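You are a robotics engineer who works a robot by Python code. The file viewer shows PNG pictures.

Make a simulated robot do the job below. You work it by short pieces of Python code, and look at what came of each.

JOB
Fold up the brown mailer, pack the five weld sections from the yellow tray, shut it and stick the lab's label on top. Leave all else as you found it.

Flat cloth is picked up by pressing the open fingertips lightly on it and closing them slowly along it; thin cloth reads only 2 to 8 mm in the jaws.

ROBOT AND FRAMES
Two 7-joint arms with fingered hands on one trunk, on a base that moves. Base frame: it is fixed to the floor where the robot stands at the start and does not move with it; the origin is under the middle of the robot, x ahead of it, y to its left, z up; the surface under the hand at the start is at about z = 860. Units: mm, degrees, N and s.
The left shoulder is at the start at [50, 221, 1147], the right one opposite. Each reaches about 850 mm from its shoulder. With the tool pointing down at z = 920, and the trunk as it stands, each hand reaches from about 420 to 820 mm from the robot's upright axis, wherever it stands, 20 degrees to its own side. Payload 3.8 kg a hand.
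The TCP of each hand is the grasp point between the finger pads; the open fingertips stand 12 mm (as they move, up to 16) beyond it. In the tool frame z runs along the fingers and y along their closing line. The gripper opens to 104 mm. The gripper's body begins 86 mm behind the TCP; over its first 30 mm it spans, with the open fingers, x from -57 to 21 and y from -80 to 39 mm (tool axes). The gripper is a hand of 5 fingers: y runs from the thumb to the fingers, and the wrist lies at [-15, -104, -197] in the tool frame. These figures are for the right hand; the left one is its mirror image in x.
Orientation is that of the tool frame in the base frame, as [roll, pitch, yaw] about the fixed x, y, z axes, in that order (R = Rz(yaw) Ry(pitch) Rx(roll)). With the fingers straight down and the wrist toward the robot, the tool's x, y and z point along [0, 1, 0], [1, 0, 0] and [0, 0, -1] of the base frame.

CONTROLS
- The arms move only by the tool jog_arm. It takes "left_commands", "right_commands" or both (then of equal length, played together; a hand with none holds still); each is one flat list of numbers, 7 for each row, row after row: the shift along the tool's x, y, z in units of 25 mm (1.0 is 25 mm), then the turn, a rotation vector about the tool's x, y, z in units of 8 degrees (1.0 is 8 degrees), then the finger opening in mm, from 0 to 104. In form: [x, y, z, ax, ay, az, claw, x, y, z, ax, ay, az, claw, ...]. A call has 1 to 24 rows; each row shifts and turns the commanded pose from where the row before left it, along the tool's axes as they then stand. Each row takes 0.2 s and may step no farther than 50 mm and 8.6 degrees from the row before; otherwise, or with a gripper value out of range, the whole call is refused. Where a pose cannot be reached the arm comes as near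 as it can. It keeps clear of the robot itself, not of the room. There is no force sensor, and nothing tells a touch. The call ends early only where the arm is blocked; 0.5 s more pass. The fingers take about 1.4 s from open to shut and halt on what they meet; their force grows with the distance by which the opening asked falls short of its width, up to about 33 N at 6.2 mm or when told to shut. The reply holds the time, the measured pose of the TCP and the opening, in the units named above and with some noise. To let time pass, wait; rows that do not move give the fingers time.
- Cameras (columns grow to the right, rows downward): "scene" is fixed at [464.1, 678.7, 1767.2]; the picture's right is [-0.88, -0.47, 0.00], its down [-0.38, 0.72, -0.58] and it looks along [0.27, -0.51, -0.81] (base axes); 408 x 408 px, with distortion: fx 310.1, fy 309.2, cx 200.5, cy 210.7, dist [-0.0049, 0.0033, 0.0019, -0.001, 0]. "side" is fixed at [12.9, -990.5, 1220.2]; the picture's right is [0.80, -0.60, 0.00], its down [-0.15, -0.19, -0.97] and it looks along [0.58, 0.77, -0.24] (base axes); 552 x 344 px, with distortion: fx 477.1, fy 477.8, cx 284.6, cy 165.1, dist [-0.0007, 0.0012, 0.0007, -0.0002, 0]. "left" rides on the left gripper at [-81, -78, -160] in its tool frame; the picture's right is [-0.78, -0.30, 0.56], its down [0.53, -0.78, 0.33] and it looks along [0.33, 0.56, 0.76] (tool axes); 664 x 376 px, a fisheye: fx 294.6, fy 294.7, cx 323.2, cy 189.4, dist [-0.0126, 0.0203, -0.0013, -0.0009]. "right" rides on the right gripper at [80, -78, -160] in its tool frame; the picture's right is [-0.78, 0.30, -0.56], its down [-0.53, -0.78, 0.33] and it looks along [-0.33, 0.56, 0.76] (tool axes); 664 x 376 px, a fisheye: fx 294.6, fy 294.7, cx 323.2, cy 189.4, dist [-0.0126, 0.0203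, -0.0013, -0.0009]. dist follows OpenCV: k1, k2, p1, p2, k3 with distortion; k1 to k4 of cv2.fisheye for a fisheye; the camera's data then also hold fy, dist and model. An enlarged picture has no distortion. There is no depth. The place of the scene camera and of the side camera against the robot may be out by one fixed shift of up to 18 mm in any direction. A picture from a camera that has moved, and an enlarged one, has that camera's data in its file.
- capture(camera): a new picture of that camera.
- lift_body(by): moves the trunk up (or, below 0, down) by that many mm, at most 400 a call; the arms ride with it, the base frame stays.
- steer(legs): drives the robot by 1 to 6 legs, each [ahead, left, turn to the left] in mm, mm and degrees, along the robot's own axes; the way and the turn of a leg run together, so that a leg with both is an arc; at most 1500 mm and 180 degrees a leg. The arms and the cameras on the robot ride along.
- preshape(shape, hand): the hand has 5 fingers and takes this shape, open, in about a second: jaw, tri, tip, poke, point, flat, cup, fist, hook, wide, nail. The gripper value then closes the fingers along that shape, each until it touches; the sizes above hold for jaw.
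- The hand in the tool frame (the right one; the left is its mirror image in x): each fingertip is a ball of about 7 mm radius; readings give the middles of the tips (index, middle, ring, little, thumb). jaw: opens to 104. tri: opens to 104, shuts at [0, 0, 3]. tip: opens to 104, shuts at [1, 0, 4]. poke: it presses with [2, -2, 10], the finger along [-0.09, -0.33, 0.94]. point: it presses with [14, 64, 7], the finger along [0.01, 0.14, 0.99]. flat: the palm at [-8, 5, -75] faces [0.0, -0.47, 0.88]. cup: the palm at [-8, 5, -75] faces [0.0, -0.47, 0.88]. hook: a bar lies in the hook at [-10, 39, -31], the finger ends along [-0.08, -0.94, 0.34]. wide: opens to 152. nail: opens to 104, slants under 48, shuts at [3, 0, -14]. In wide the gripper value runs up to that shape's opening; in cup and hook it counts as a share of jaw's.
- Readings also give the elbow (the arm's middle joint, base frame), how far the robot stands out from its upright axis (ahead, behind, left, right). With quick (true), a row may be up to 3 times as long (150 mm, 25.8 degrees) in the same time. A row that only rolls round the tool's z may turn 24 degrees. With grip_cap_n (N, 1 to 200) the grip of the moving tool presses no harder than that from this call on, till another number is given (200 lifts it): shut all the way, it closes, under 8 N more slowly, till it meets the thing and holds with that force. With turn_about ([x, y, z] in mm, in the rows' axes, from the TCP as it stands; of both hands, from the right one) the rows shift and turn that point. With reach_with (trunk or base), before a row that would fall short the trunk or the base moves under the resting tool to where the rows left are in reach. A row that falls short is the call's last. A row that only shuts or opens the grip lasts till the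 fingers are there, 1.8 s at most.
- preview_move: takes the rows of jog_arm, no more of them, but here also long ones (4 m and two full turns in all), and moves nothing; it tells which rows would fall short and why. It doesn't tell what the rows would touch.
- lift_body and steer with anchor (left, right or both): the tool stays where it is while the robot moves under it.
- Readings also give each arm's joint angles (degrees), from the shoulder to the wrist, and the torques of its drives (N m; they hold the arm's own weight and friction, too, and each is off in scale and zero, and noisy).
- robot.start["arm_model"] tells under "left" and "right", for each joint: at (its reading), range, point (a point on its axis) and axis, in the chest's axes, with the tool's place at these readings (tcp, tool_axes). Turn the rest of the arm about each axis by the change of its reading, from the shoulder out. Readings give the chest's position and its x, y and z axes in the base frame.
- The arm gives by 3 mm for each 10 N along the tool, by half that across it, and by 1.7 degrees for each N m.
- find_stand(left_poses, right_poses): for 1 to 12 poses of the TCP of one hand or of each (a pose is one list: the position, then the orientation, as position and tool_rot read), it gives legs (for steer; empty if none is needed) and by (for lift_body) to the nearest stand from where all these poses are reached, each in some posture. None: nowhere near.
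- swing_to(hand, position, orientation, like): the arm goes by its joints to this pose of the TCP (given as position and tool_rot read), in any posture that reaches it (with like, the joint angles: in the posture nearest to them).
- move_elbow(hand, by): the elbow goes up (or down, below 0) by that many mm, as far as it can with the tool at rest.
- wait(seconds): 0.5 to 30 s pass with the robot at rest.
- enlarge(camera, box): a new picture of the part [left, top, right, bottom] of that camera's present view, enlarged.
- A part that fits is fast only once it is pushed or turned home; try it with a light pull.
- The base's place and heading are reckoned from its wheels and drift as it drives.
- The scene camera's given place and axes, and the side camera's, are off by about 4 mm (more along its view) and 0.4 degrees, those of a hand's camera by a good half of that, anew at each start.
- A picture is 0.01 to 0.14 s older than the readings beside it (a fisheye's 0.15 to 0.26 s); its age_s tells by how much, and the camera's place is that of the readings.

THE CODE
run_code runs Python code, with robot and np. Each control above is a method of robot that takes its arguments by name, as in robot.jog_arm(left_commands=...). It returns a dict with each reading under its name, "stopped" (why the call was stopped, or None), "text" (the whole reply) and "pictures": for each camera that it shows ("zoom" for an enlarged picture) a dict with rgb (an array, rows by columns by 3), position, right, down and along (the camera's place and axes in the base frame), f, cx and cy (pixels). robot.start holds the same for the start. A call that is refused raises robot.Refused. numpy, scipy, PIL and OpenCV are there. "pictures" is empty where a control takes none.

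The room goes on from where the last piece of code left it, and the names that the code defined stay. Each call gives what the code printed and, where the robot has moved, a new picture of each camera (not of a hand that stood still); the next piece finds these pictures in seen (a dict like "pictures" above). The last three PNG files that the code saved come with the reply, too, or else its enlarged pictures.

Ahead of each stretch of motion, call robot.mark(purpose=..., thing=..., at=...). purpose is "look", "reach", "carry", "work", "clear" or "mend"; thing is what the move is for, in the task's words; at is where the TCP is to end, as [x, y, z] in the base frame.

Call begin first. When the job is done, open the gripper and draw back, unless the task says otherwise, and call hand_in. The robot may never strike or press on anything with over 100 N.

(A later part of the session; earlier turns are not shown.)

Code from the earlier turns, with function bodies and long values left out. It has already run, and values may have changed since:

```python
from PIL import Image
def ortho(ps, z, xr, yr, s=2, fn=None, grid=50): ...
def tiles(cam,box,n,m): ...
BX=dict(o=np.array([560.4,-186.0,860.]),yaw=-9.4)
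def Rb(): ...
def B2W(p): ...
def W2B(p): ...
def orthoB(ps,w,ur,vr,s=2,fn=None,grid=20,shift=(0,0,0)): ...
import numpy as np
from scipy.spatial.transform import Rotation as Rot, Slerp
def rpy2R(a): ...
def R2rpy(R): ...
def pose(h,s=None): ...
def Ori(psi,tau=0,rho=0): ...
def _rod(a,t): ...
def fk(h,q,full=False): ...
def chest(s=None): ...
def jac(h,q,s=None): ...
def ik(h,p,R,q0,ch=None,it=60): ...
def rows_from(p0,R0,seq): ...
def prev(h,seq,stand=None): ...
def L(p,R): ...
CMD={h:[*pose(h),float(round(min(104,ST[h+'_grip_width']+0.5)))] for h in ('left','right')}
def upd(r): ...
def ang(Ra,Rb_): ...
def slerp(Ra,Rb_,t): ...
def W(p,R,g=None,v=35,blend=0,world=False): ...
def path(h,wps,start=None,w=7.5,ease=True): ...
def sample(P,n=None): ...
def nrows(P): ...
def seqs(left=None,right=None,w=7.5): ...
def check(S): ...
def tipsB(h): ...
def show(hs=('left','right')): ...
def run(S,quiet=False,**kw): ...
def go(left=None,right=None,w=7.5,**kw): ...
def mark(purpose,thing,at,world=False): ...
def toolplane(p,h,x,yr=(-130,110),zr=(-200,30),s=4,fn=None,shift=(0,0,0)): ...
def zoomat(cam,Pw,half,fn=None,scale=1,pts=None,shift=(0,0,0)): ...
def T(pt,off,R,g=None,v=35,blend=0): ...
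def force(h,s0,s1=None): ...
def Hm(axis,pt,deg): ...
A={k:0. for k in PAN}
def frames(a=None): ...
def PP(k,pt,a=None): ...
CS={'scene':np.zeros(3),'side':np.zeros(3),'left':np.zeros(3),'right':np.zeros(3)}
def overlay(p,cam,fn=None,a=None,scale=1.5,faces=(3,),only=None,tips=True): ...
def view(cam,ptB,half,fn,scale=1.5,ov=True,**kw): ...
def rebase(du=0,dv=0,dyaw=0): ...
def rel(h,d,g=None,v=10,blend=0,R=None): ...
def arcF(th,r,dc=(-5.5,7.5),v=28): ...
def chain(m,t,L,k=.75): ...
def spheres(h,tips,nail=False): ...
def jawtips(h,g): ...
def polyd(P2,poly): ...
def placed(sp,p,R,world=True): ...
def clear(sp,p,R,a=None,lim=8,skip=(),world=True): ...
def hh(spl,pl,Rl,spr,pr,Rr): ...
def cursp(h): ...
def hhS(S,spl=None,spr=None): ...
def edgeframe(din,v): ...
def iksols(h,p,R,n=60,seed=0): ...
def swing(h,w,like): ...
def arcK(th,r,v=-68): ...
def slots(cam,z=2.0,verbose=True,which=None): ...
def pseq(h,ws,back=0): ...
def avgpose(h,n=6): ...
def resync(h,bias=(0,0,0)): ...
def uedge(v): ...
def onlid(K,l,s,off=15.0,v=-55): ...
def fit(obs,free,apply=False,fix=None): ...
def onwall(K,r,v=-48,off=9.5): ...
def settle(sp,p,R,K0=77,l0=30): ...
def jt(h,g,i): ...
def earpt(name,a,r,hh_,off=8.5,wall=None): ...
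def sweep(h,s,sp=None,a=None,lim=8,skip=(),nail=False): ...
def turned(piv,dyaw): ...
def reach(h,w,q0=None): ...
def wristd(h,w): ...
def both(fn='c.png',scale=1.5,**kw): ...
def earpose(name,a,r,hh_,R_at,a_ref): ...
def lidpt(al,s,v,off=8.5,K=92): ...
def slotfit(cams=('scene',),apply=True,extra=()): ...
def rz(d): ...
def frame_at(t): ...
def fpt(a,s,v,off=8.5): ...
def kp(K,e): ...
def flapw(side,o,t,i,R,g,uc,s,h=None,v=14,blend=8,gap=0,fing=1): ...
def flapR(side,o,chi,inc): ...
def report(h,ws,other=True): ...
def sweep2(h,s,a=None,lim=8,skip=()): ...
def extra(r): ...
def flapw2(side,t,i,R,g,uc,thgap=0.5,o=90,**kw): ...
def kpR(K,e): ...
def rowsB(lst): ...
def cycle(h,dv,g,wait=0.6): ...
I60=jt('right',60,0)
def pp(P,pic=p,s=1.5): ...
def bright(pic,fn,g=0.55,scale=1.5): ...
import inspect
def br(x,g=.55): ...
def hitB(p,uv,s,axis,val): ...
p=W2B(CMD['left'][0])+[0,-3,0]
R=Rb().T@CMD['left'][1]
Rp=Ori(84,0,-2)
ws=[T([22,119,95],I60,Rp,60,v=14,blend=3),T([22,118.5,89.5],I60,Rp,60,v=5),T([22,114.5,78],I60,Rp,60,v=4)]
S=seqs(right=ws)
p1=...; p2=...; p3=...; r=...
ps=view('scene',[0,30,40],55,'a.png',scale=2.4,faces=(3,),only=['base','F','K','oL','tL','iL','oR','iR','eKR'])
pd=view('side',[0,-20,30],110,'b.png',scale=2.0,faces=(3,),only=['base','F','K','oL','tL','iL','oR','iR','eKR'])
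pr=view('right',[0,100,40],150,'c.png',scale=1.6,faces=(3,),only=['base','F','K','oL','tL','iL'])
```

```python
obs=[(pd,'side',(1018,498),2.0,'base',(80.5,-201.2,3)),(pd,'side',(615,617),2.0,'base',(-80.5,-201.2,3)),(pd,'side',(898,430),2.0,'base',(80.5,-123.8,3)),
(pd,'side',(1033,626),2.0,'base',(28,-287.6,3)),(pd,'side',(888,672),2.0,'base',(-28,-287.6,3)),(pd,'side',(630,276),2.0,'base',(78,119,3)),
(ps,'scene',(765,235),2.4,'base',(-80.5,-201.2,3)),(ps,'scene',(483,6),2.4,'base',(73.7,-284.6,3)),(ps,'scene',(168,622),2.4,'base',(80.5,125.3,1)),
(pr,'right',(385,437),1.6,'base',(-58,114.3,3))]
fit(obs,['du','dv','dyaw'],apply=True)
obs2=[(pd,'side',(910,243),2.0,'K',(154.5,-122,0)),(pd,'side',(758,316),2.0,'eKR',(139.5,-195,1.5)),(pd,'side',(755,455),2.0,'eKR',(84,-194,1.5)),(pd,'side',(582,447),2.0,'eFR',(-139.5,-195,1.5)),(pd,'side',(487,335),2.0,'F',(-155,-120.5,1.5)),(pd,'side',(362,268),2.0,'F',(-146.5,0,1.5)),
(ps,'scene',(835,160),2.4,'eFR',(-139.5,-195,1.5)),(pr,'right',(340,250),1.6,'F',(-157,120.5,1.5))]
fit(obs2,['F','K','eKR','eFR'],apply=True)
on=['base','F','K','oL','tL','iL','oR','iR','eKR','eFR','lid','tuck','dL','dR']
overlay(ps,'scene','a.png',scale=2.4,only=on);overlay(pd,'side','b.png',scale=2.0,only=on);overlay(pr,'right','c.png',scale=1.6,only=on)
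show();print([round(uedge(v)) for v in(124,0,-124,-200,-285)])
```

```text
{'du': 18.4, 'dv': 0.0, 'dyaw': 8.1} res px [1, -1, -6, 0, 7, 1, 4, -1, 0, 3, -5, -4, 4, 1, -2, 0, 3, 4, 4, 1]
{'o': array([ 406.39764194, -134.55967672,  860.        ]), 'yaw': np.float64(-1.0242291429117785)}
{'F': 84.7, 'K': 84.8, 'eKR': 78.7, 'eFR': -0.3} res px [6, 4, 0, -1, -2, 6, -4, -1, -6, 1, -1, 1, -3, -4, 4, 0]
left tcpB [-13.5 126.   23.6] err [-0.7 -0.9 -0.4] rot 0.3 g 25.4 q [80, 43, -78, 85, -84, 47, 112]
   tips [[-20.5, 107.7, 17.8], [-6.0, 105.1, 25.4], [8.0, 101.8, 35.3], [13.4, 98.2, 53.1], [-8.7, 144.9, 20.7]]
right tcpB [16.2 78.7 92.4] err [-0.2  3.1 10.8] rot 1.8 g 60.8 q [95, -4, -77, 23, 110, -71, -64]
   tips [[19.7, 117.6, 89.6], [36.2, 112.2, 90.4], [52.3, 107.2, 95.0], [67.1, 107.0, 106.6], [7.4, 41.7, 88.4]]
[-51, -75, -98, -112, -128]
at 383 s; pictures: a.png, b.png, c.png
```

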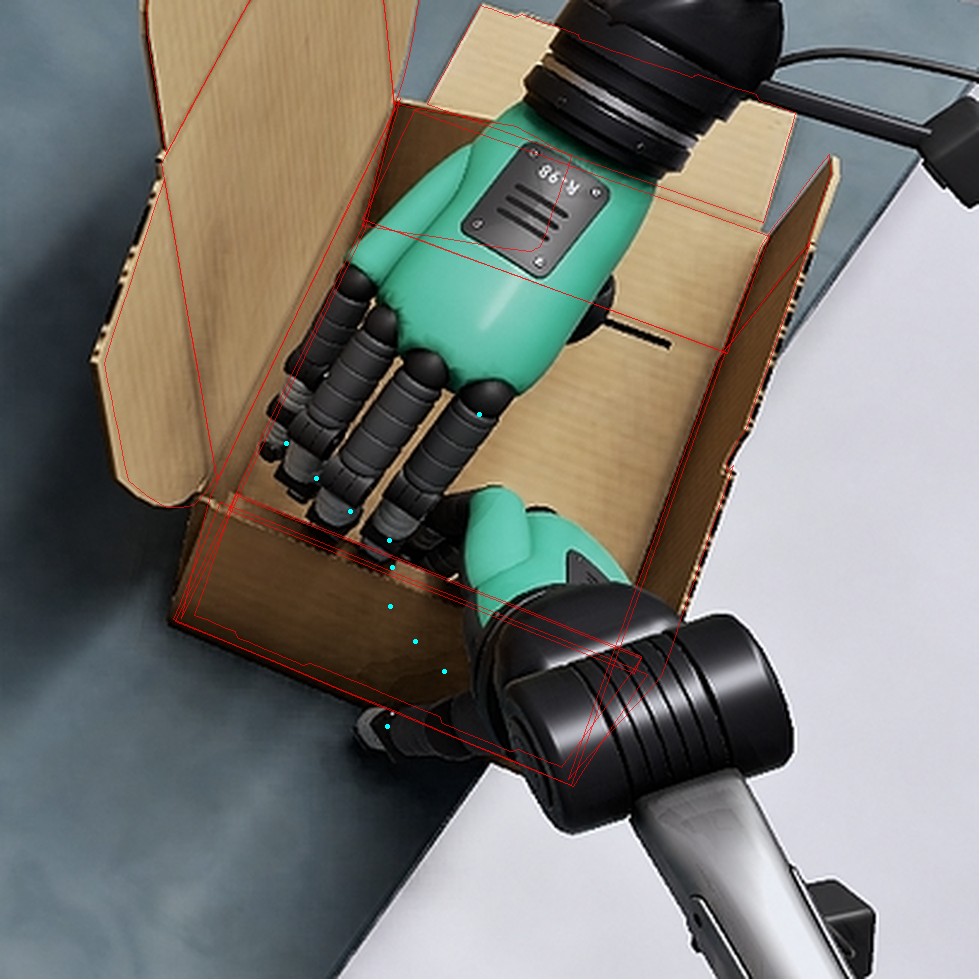

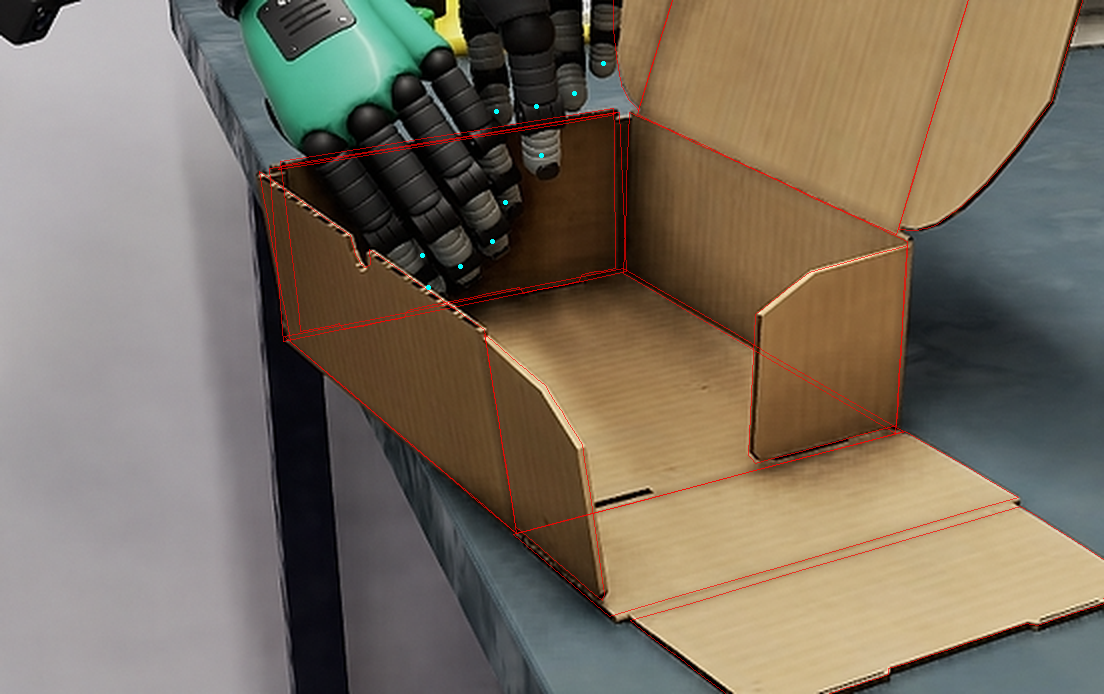

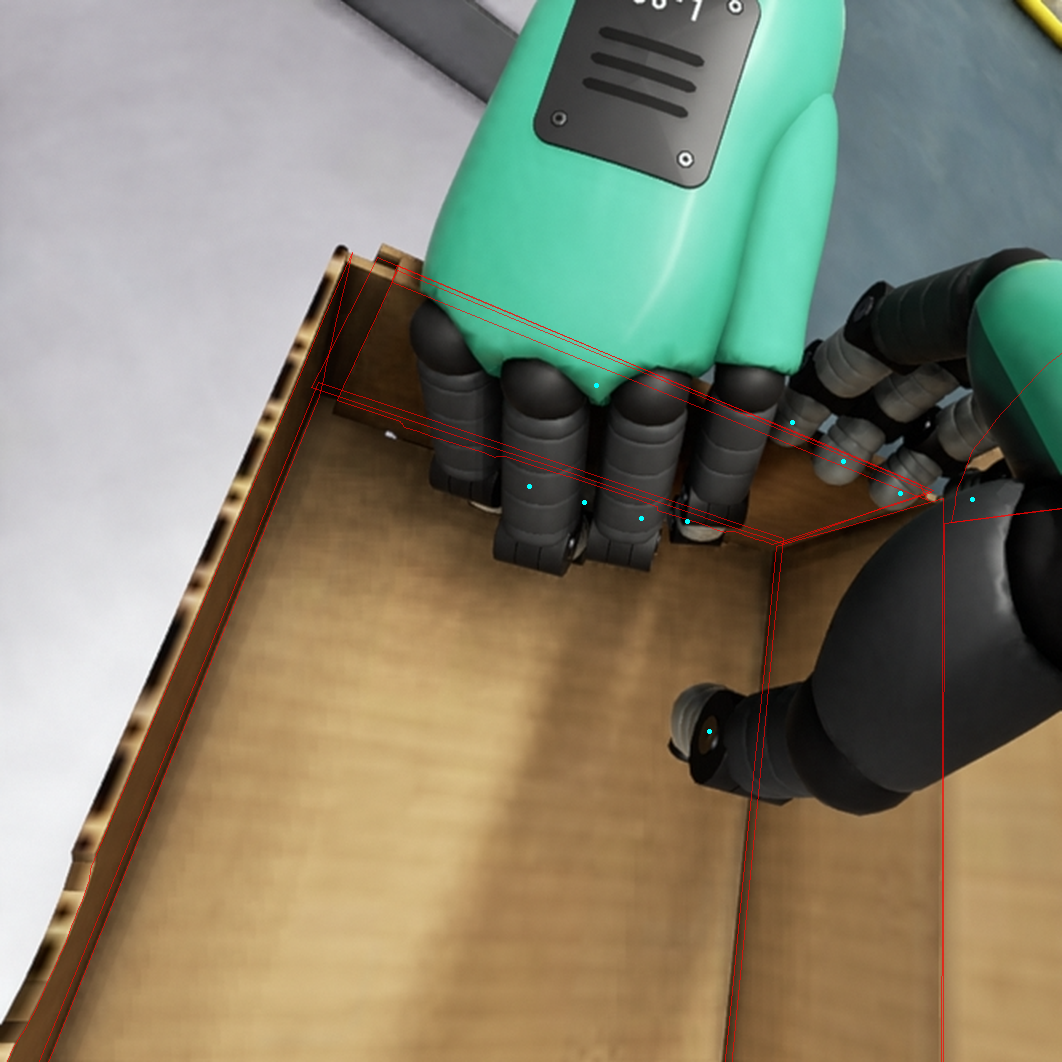

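```python
print(clear(cursp('left'),*pose('left'),lim=6),clear(cursp('right'),*pose('right'),lim=4))
pl=W2B(CMD['left'][0]);Rl=Rb().T@CMD['left'][1]
mark('work','left side wall of the mailer',pl)
r=run({'left':rowsB([(pl,Rl,0)])},grip_cap_n=4,quiet=True);extra(r)
p3a=zoomat('side',B2W([42,114,5]),23)
r=go(right=[rel('right',[0,0,-5],v=2.5)]);extra(r);show(['left'])
p1=zoomat('right',B2W([-50,114,5]),40); bright(p1,'a.png',scale=1.2)
p2=zoomat('left',B2W([-76,120,79]),32); bright(p2,'b.png',scale=1.5)
p3=zoomat('side',B2W([42,114,5]),23)
im=Image.fromarray(np.vstack([br(p3a['rgb']),br(p3['rgb'])]));im.resize((int(im.width*1.7),int(im.height*1.7)),Image.LANCZOS).save('c.png')
```

```text
{'eFL:idx1': -0.2, 'eFL:idx3': 1.1, 'eFL:palm': -0.3, 'eFL:mid3': 3.1, 'oL:idx1': 3.0, 'oL:palm': 0.8, 'tL:idx1': -2.5, 'tL:palm': -5.1, 'iL:idx1': -3.6, 'iL:idx3': 1.5, 'iL:palm': -5.2, 'iL:mid1': 5.6, 'iL:mid3': 4.1} {'tL:idx3': -0.8, 'tL:mid3': 2.0, 'iL:idx3': 0.5, 'iL:mid3': 2.1}
t 385.3
right tcpB [17.4 81.4 90.9] err [ 1.   5.8 14.3] rot 2.2 g 60.0 q [95, -4, -77, 23, 110, -71, -64]
   tips [[20.6, 118.8, 88.0], [37.4, 114.9, 89.2], [53.5, 109.8, 93.7], [68.3, 109.4, 105.3], [8.4, 44.5, 86.6]]
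left tcpB [-13.5 125.8  24. ] err [-0.8 -1.1  0. ] rot 0.3 g 9.7 q [80, 43, -78, 85, -84, 47, 112]
   tips [[-20.4, 109.0, 17.6], [-4.5, 110.8, 25.9], [9.4, 110.2, 35.2], [16.2, 108.1, 53.4], [-11.7, 131.8, 22.3]]
at 385 s; pictures: scene, left, side, a.png, b.png, c.png
```

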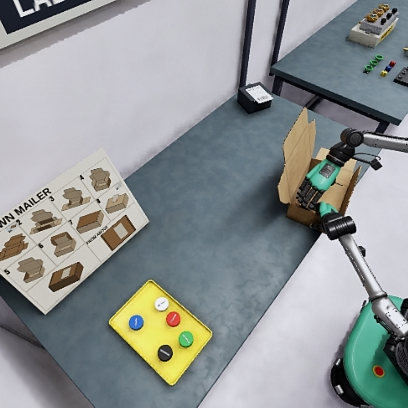

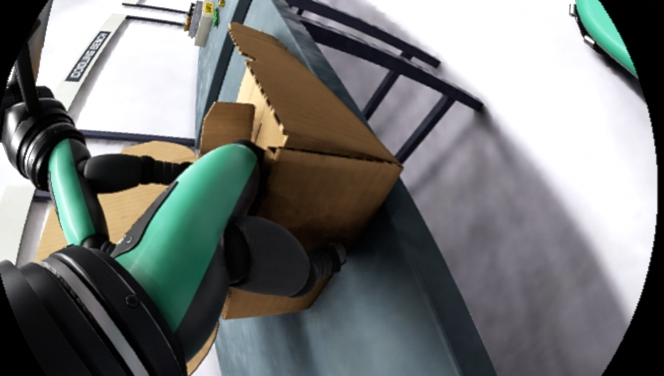

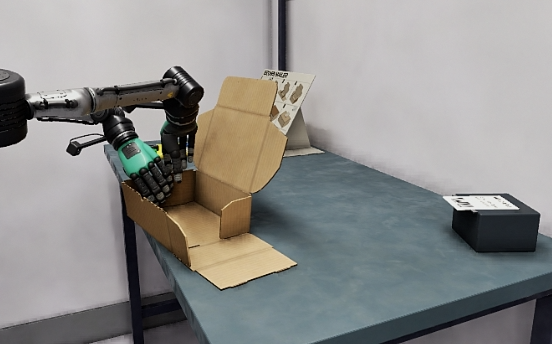

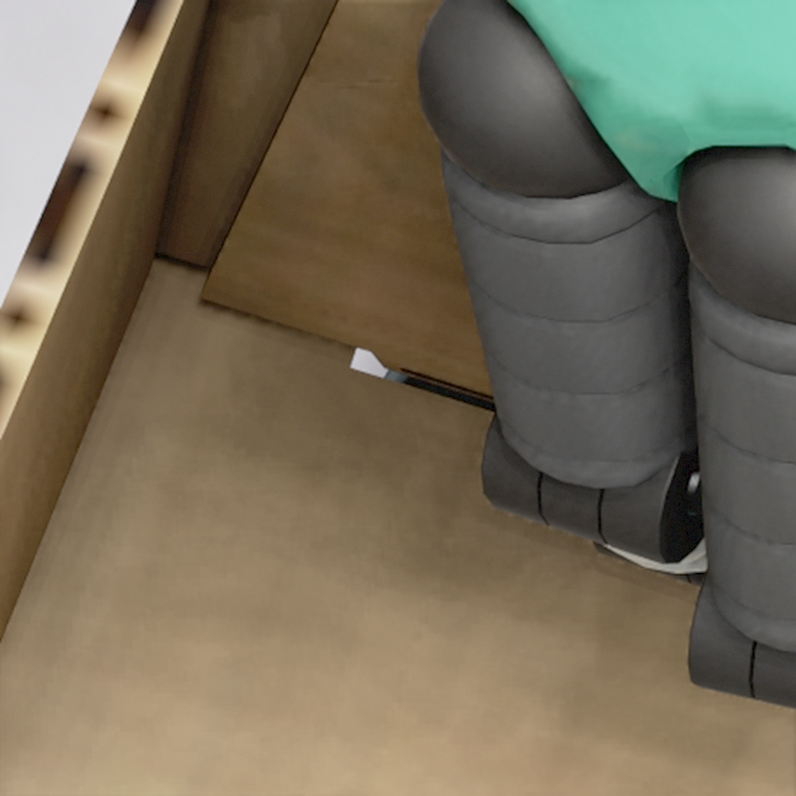

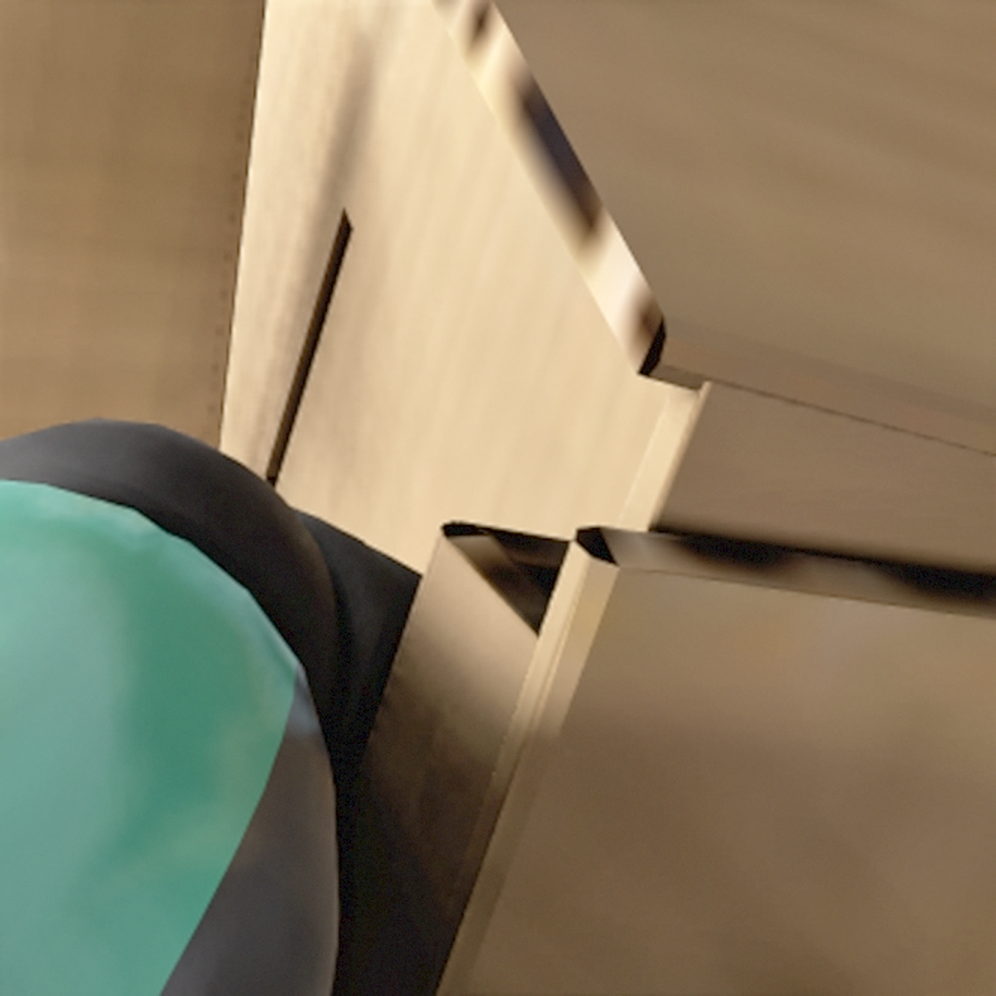

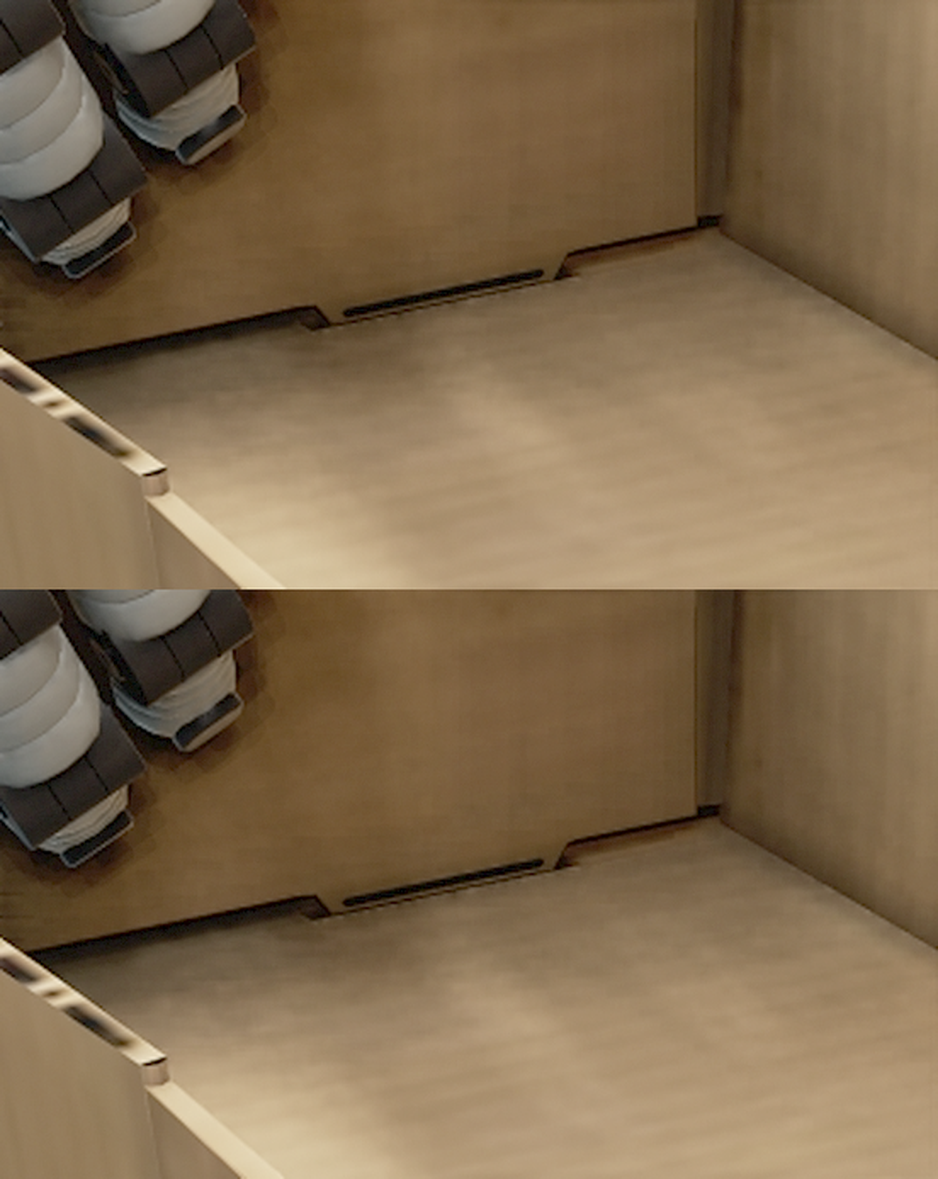

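```python
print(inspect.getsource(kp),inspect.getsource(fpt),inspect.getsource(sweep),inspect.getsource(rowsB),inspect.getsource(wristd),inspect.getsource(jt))
BX0=dict(BX);piv=(-13,121);NB=turned(piv,-12.5);NB['o']=NB['o']+Rb()@np.array([-3,0,0.])
Dz=Rot.from_euler('z',-12.5,degrees=True).as_matrix()
pL=NB['o']+Dz@(CMD['left'][0]-BX0['o']);RL=Dz@CMD['left'][1]
wl=[W(pL,RL,0,v=30,world=True)]
lift=[rel('right',[0,0,16],v=8,blend=4),rel('right',[-2,-6,42],v=16)]
S1=seqs(right=lift)
save=list(CMD['right']);CMD['right']=list(S1['right'][-1])
BX.update(NB);print([round(uedge(v)) for v in(124,0,-124,-200,-285)])
I70=jt('right',70,0)
wr=[T([15,-20,150],I70,Ori(45,6),66,v=40,blend=40),T(earpt('eKR',79,55,120,off=20),I70,Ori(0,12),70,v=40)]
S2=seqs(left=wl,right=wr);check(S2);print(hhS(S2),sweep2('right',S2['right'],lim=15))
CMD['right']=save;BX.update(BX0)
```

```text
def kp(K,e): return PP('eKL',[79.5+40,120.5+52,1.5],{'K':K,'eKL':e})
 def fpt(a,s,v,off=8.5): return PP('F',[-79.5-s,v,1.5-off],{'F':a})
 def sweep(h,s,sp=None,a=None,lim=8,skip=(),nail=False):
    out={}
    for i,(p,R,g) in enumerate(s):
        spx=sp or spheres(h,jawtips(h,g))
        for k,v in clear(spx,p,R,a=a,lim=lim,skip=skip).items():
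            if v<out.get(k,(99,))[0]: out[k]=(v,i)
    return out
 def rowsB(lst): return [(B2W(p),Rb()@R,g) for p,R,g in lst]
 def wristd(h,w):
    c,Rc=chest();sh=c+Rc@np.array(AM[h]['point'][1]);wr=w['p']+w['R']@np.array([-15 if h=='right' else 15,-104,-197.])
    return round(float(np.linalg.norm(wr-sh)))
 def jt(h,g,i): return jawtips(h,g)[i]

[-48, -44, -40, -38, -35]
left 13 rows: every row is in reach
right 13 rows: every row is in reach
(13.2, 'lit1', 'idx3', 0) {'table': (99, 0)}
at 385 s; pictures: scene, side
```

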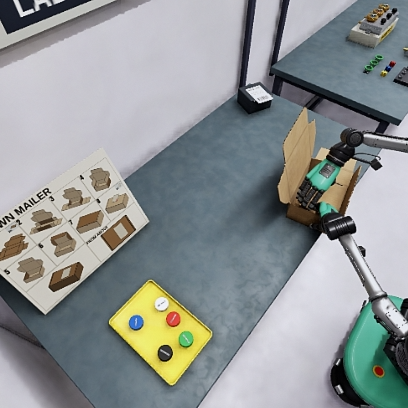

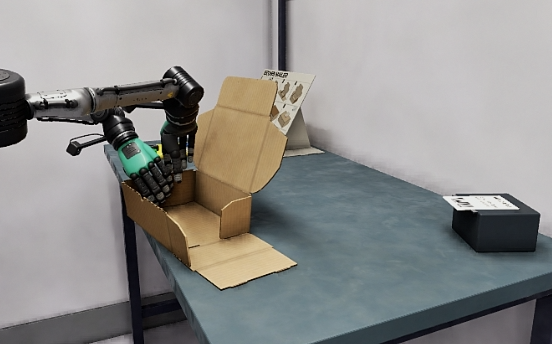

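```python
mark('clear','left side wall of the mailer',lift[-1]['p'],world=True)
r=run(S1,quiet=True);extra(r)
BX.update(NB)
mark('reach','back right ear of the mailer',wr[-1]['p'],world=True)
r=run(S2,grip_cap_n=25);extra(r)
ps=view('scene',[0,-40,40],62,'a.png',scale=2.4,only=on)
pd=view('side',[0,-60,30],120,'b.png',scale=2.0,only=on)
pr=view('right',[0,-130,30],170,'c.png',scale=1.5,only=on)
```

```text
t 389.8
left tcpB [-11.6 125.9  24.4] err [ 1.2 -1.1  0.4] rot 0.5 g 7.8 q [79, 40, -74, 78, -74, 56, 93]
   tips [[-18.2, 110.9, 19.1], [-2.2, 112.0, 26.9], [11.0, 111.7, 36.3], [18.8, 109.0, 54.5], [-11.0, 130.9, 22.2]]
right tcpB [  -0.2 -156.6  119.6] err [ 1.2  0.  -0.5] rot 0.2 g 68.3 q [104, 54, -97, 109, 48, -64, 70]
   tips [[40.5, -150.8, 124.2], [41.5, -167.9, 124.1], [40.2, -184.6, 128.9], [37.8, -199.2, 140.0], [-40.3, -156.6, 108.1]]
at 390 s; pictures: scene, right, left, side, a.png, b.png, c.png
```

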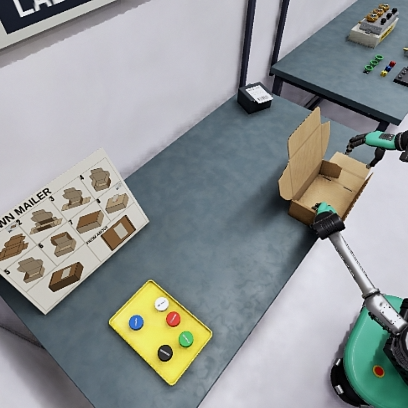

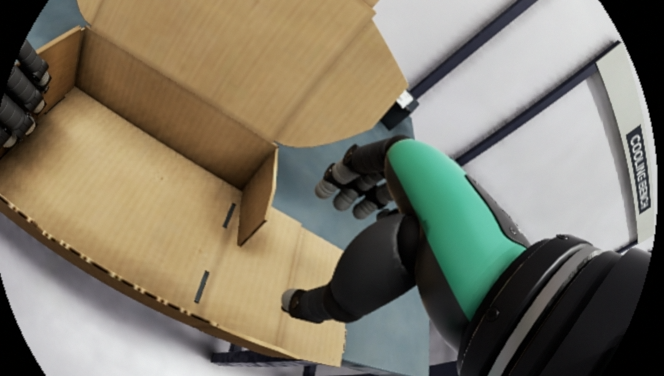

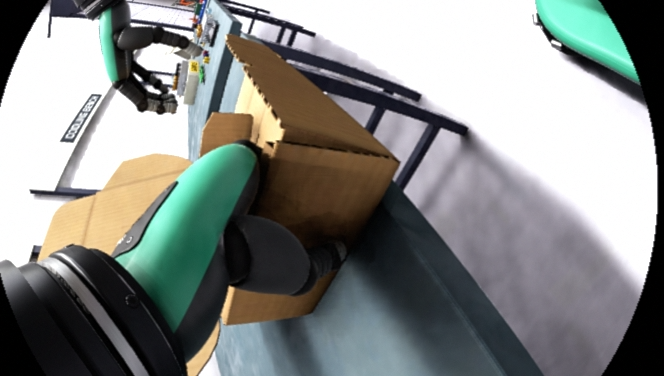

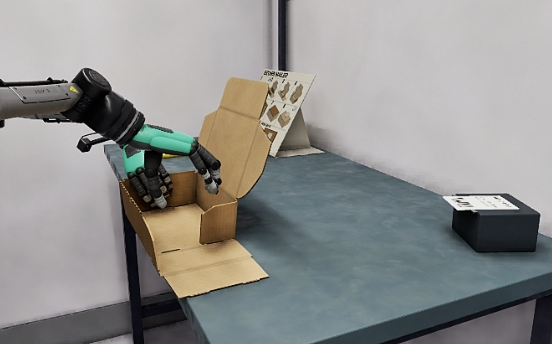

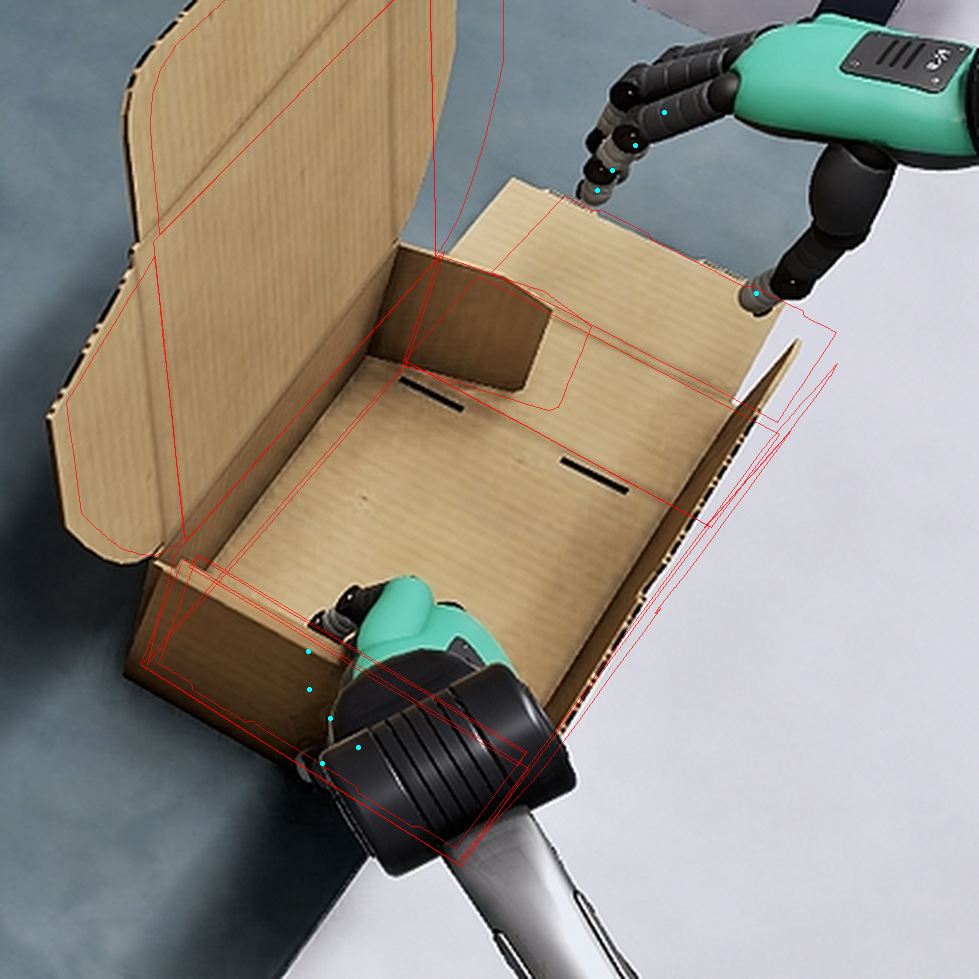

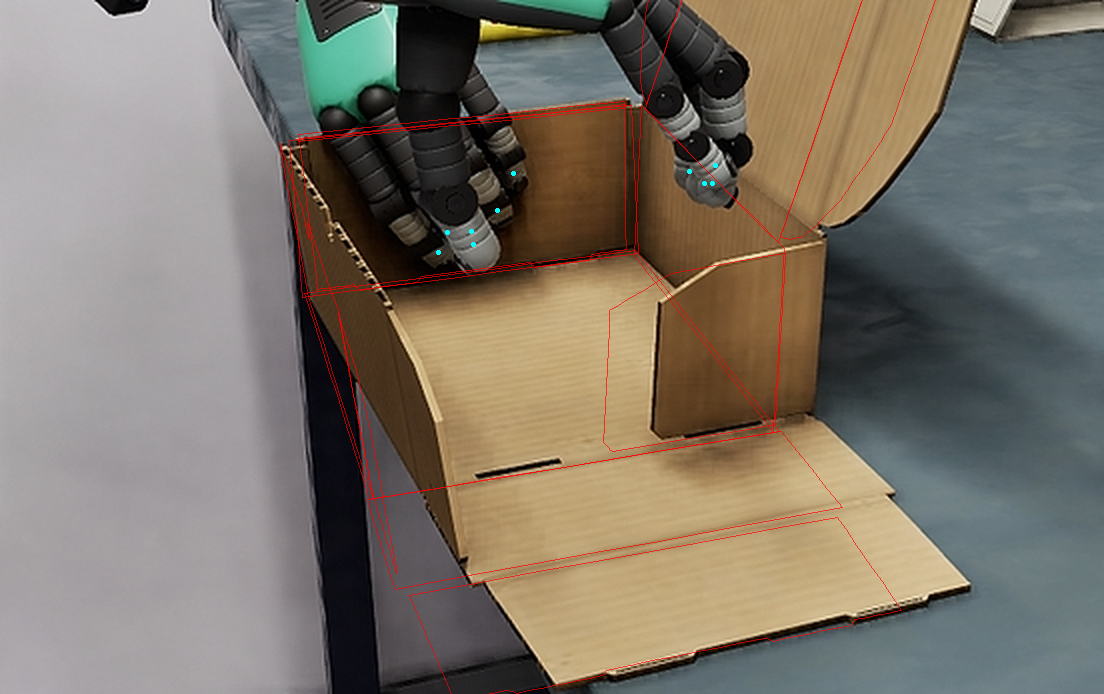

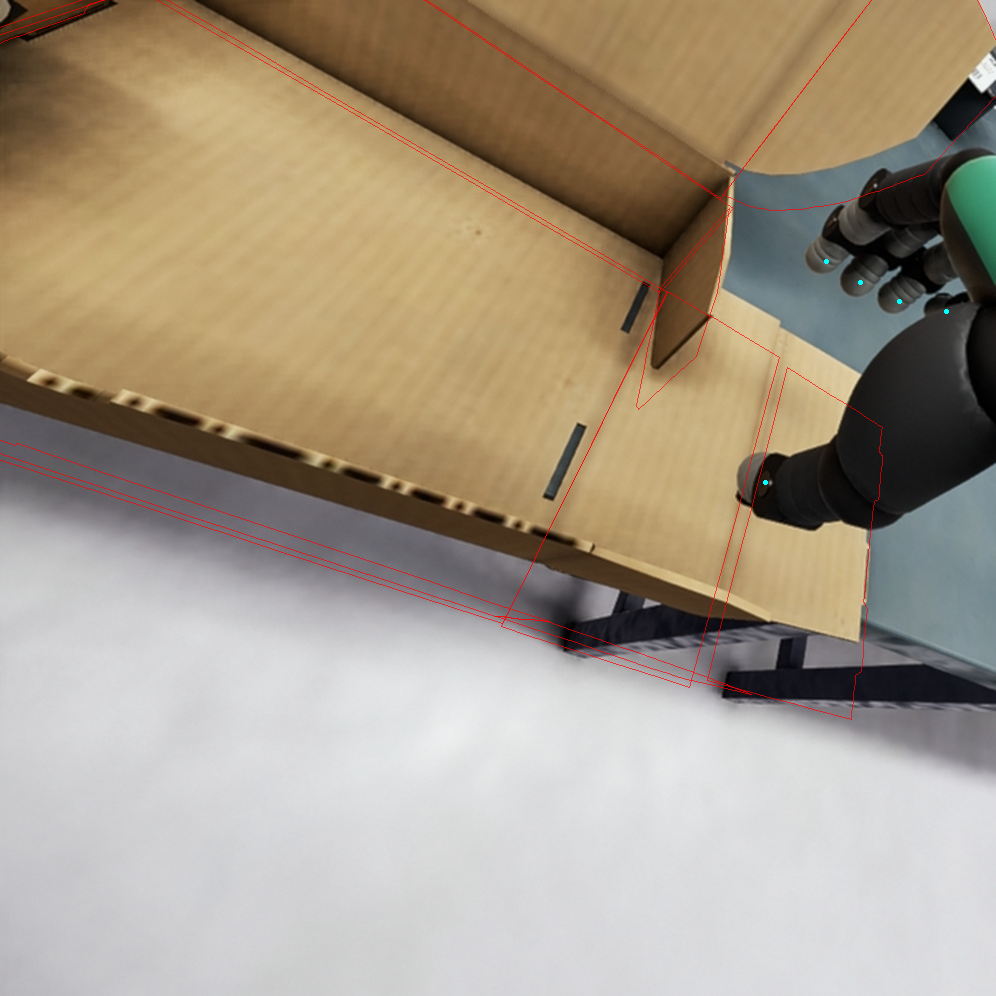

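```python
obs=[(pd,'side',(895,492),2.0,'base',(80.5,-201.2,3)),(pd,'side',(471,581),2.0,'base',(-80.5,-201.2,3)),(pd,'side',(970,586),2.0,'base',(73.7,-284.6,3)),(pd,'side',(556,683),2.0,'base',(-73.7,-284.6,3)),
(pd,'side',(476,475),2.0,'base',(-58,-116.9,3)),(pd,'side',(560,461),2.0,'base',(-26,-116.9,3)),
(ps,'scene',(400,379),2.4,'base',(58,-116.9,3)),(ps,'scene',(464,409),2.4,'base',(26,-116.9,3)),(ps,'scene',(561,459),2.4,'base',(-26,-116.9,3)),(ps,'scene',(628,491),2.4,'base',(-58,-116.9,3)),(ps,'scene',(124,675),2.4,'base',(80.5,125.3,1)),(ps,'scene',(513,179),2.4,'base',(73.7,-284.6,3)),
(pr,'right',(549,497),1.5,'base',(-58,-116.9,3)),(pr,'right',(582,425),1.5,'base',(-26,-116.9,3)),(pr,'right',(625,331),1.5,'base',(26,-116.9,3)),(pr,'right',(646,284),1.5,'base',(58,-116.9,3)),(pr,'right',(858,640),1.5,'base',(-73.7,-284.6,3))]
fit(obs,['du','dv','dyaw','roll'],apply=False)
fit(obs,['du','dv','dyaw'],apply=True)
obs2=[(pd,'side',(822,240),2.0,'K',(154.5,-122,0)),(pd,'side',(660,302),2.0,'eKR',(139.5,-195,1.5)),(pd,'side',(657,433),2.0,'eKR',(84,-194,1.5)),(pd,'side',(438,418),2.0,'eFR',(-139.5,-195,1.5)),(pd,'side',(390,306),2.0,'F',(-155,-120.5,1.5)),
(ps,'scene',(799,342),2.4,'eFR',(-139.5,-195,1.5)),(ps,'scene',(552,311),2.4,'eKR',(139.5,-195,1.5))]
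fit(obs2,['F','K','eKR','eFR'],apply=True)
overlay(ps,'scene','a.png',scale=2.4,only=on);overlay(pr,'right','c.png',scale=1.5,only=on)
p2=zoomat('left',B2W([-76,120,79]),60); bright(p2,'b.png',scale=1.2)
show();print([round(uedge(v)) for v in(124,0,-124,-200,-285)]);print(clear(cursp('left'),*pose('left'),lim=4))
```

```text
{'du': 11.4, 'dv': 1.9, 'dyaw': 3.7, 'roll': 0.0} res px [2, -3, -2, -1, 5, -1, -4, 2, 1, 1, 0, -1, -1, 0, -5, -1, -1, -1, -4, -2, -2, -1, -6, -1, -2, 6, -2, 4, -2, 1, -1, 0, 4, 4]
{'du': 11.4, 'dv': 1.9, 'dyaw': 3.7} res px [2, -3, -2, -2, 5, -1, -4, 2, 1, 1, 0, -1, -1, -1, -4, -1, -1, -1, -4, -2, -2, -1, -6, -1, -2, 6, -1, 4, -2, 1, -1, 0, 5, 4]
{'o': array([ 388.43420142, -134.79659518,  860.        ]), 'yaw': np.float64(-9.82422914291178)}
{'F': 85.0, 'K': 85.5, 'eKR': 79.8, 'eFR': -1.7} res px [8, 3, -2, 1, -1, 6, -3, 2, 1, 3, -3, -4, -2, 0]
left tcpB [-14.9 125.2  24.4] err [ 1.1 -1.2  0.4] rot 0.5 g 7.8 q [79, 40, -74, 78, -74, 56, 93]
   tips [[-22.6, 110.7, 19.1], [-6.5, 110.8, 26.9], [6.7, 109.6, 36.3], [14.3, 106.4, 54.5], [-14.0, 130.2, 22.2]]
right tcpB [ -21.8 -157.4  119.6] err [ 1.2 -0.1 -0.5] rot 0.2 g 68.3 q [104, 54, -97, 109, 48, -64, 70]
   tips [[19.1, -154.3, 124.2], [19.1, -171.4, 124.1], [16.7, -188.0, 128.9], [13.4, -202.3, 140.0], [-61.8, -154.8, 108.1]]
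[-52, -56, -60, -62, -65]
{'eFL:idx1': -0.9, 'eFL:idx3': -1.8, 'eFL:palm': 0.2, 'eFL:mid3': -2.6, 'oL:idx1': 1.6, 'oL:palm': 0.4, 'oL:th3': -2.4, 'tL:idx1': -3.9, 'tL:palm': -5.4, 'iL:idx1': -5.2, 'iL:idx3': -1.5, 'iL:palm': -4.7, 'iL:mid3': -1.6, 'iL:ring3': -0.5, 'iL:lit3': 2.5, 'iL:th3': 3.6}
at 390 s; pictures: a.png, c.png, b.png
```

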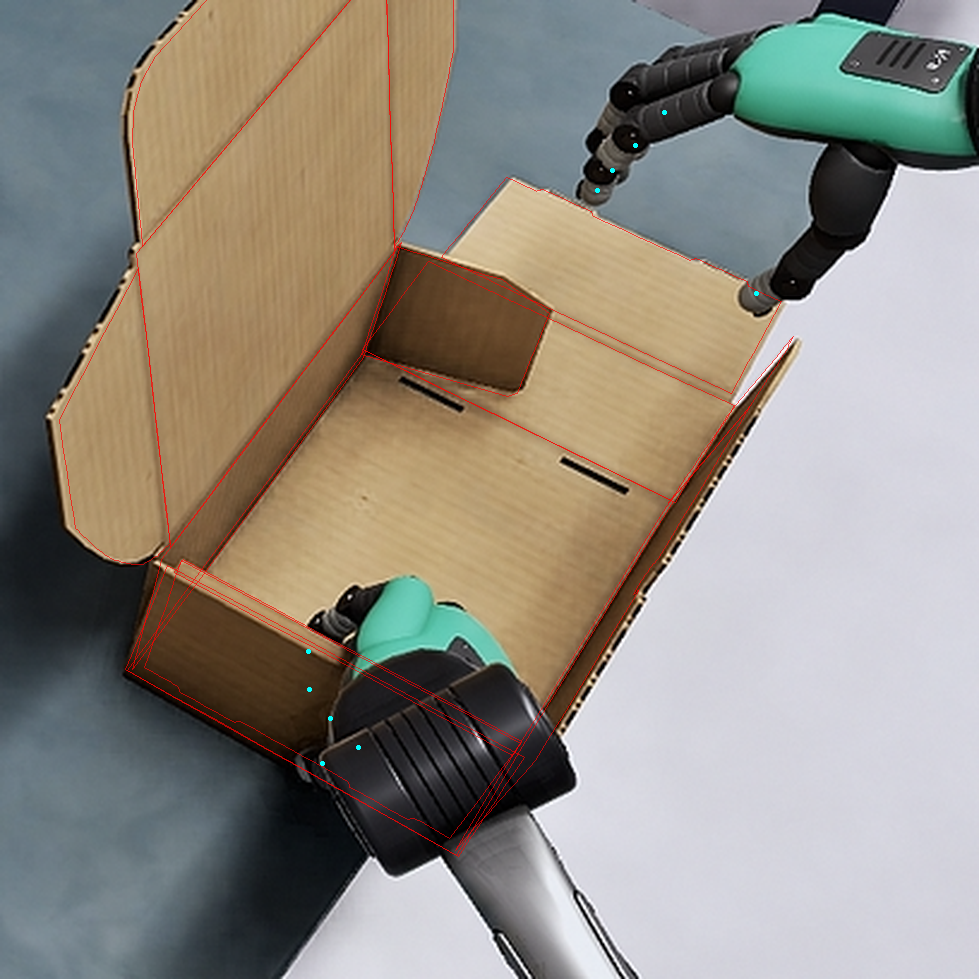

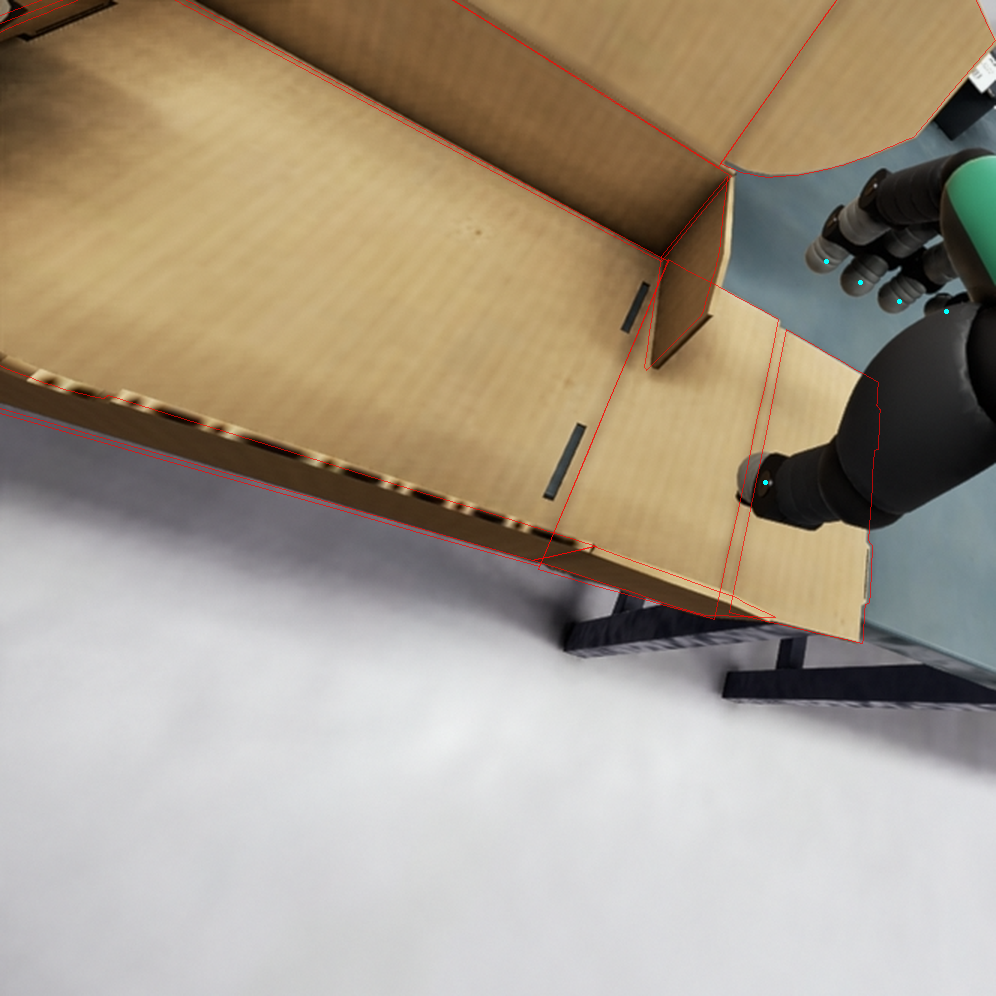

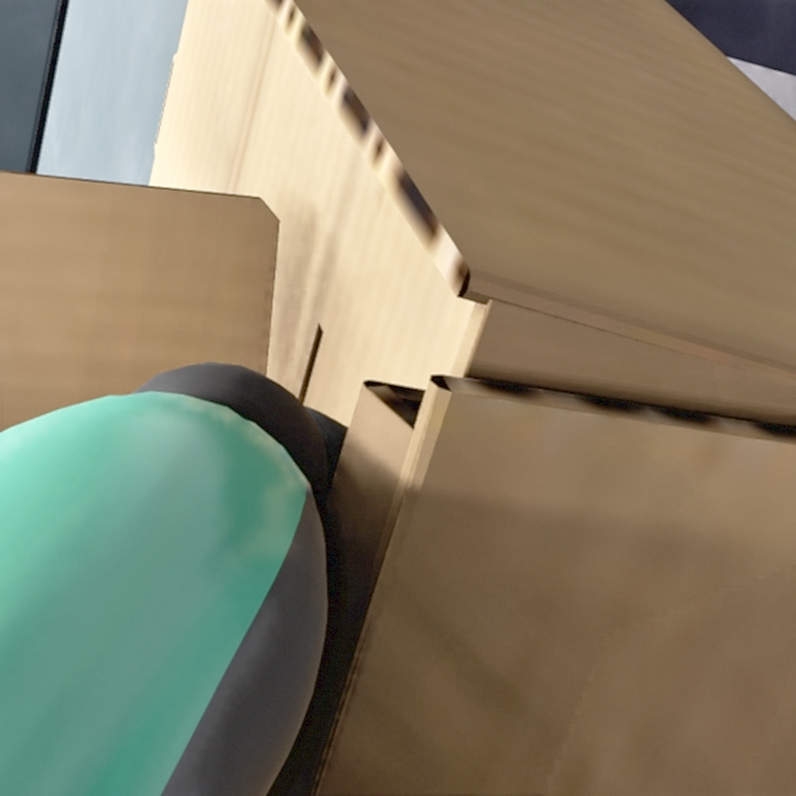

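```python
def earw(name,a,R,g,r=56,hh_=55,gap=0,v=16,blend=6,h='right',fing=0,wall=None):
    aa={name:a}
    if wall is not None: aa[name[1]]=wall
    off=8.5+gap;sp=spheres(h,jawtips(h,g))
    for it in range(5):
        w=T(earpt(name,a,r,hh_,off=off,wall=wall),jt(h,g,fing),R,g,v,blend);c=clear(sp,w['p'],w['R'],a=aa,lim=40)
        m=min([x for k,x in c.items() if k.startswith(name+':') and not k.split(':')[1].startswith(('th','wrist','cam','palm'))]+[40])
        if abs(m-gap)<.15: break
        off-=m-gap
    w['a']=aa;w['off']=off;return w
RK=Ori(-3,14)
wk=[earw('eKR',80,RK,70,gap=9,v=25,blend=12),earw('eKR',95,RK,70),earw('eKR',115,RK,70),earw('eKR',135,RK,70),earw('eKR',148,RK,70),earw('eKR',157,RK,70,v=10,blend=0)]
report('right',wk);print([round(w['off'],1) for w in wk])
wk2=[earw('eKR',135,RK,70,hh_=58,v=18),earw('eKR',110,RK,70,hh_=66,v=22,blend=8),T(earpt('eKR',95,56,104,off=14),jt('right',70,0),RK,70,v=30,blend=20)]
report('right',wk2)
RF=Ori(0,12)
wf=[T([-70,-172,112],jt('right',80,0),RF,80,v=35,blend=25),T(earpt('eFR',-2,56,96,off=24),jt('right',90,0),RF,90,v=30,blend=14),earw('eFR',-2,RF,96,gap=7,v=22,blend=8),earw('eFR',20,RF,96),earw('eFR',45,RF,96),earw('eFR',70,Ori(0,8),90),earw('eFR',92,Ori(0,4),76),earw('eFR',115,Ori(0,2),62),earw('eFR',135,Ori(0,0),48),earw('eFR',148,Ori(0,0),37),earw('eFR',157,Ori(0,0),29,v=10,blend=0)]
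report('right',wf);print([round(w.get('off',0),1) for w in wf])
```

```text
[80] [ -10. -152.   53.] {} table 33 wd 425 171.3
[95] [ -14. -129.   54.] {'eKR:idx2': 1.5, 'eKR:idx3': 0.0} table 34 wd 423 154.0
[115] [ -13. -109.   54.] {'eKR:idx2': 1.7, 'eKR:idx3': 0.0} table 34 wd 428 137.8
[135] [ -4. -91.  53.] {'eKR:idx2': 1.7, 'eKR:idx3': -0.0} table 33 wd 440 120.5
[148] [  5. -82.  52.] {'eKR:idx2': 1.8, 'eKR:idx3': 0.0} table 32 wd 450 109.8
[157] [ 12. -76.  52.] {'eKR:idx2': 1.9, 'eKR:idx3': 0.0} table 32 wd 459 102.9
[18.7, 9.6, 9.4, 9.1, 9.0, 8.9]
[135] [ -3. -91.  56.] {'eKR:idx2': 3.4, 'eKR:idx3': -0.0} table 36 wd 440 121.8
[110] [ -12. -113.   65.] {'eKR:idx3': -0.0} table 45 wd 426 146.5
[] [ -11. -133.  103.] {} table 83 wd 421 181.8
[] [-117. -178.  105.] {} table 99 wd 318 258.0
[] [-165. -182.   87.] {} table 99 wd 271 267.2
[-2] [-157. -182.   46.] {} table 99 wd 286 261.9
[20] [-128. -182.   49.] {'eFR:idx2': 3.8, 'eFR:idx3': -0.0} table 99 wd 314 257.4
[45] [-105. -172.   51.] {'eFR:idx2': 2.3, 'eFR:idx3': -0.0} table 51 wd 336 238.2
[70] [ -87. -154.   56.] {'eFR:idx2': 0.7, 'eFR:idx3': 0.0} table 53 wd 364 213.7
[92] [ -73. -134.   61.] {'eFR:idx2': 2.1, 'eFR:idx3': 0.0} table 53 wd 390 191.5
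[115] [ -68. -111.   63.] {'eFR:idx2': 4.1, 'eFR:idx3': -0.0} table 53 wd 405 172.6
[135] [-70. -93.  64.] {'eFR:idx3': 0.0} table 53 wd 413 161.5
[148] [-73. -84.  63.] {'eFR:idx3': 0.0} table 52 wd 412 154.9
[157] [-76. -78.  63.] {'eFR:idx3': 0.0} table 52 wd 410 150.0
[0, 0, 16.2, 8.5, 8.5, 9.4, 9.6, 8.5, 8.5, 8.5, 8.5]
at 390 s; pictures: none, as the robot has not moved
```

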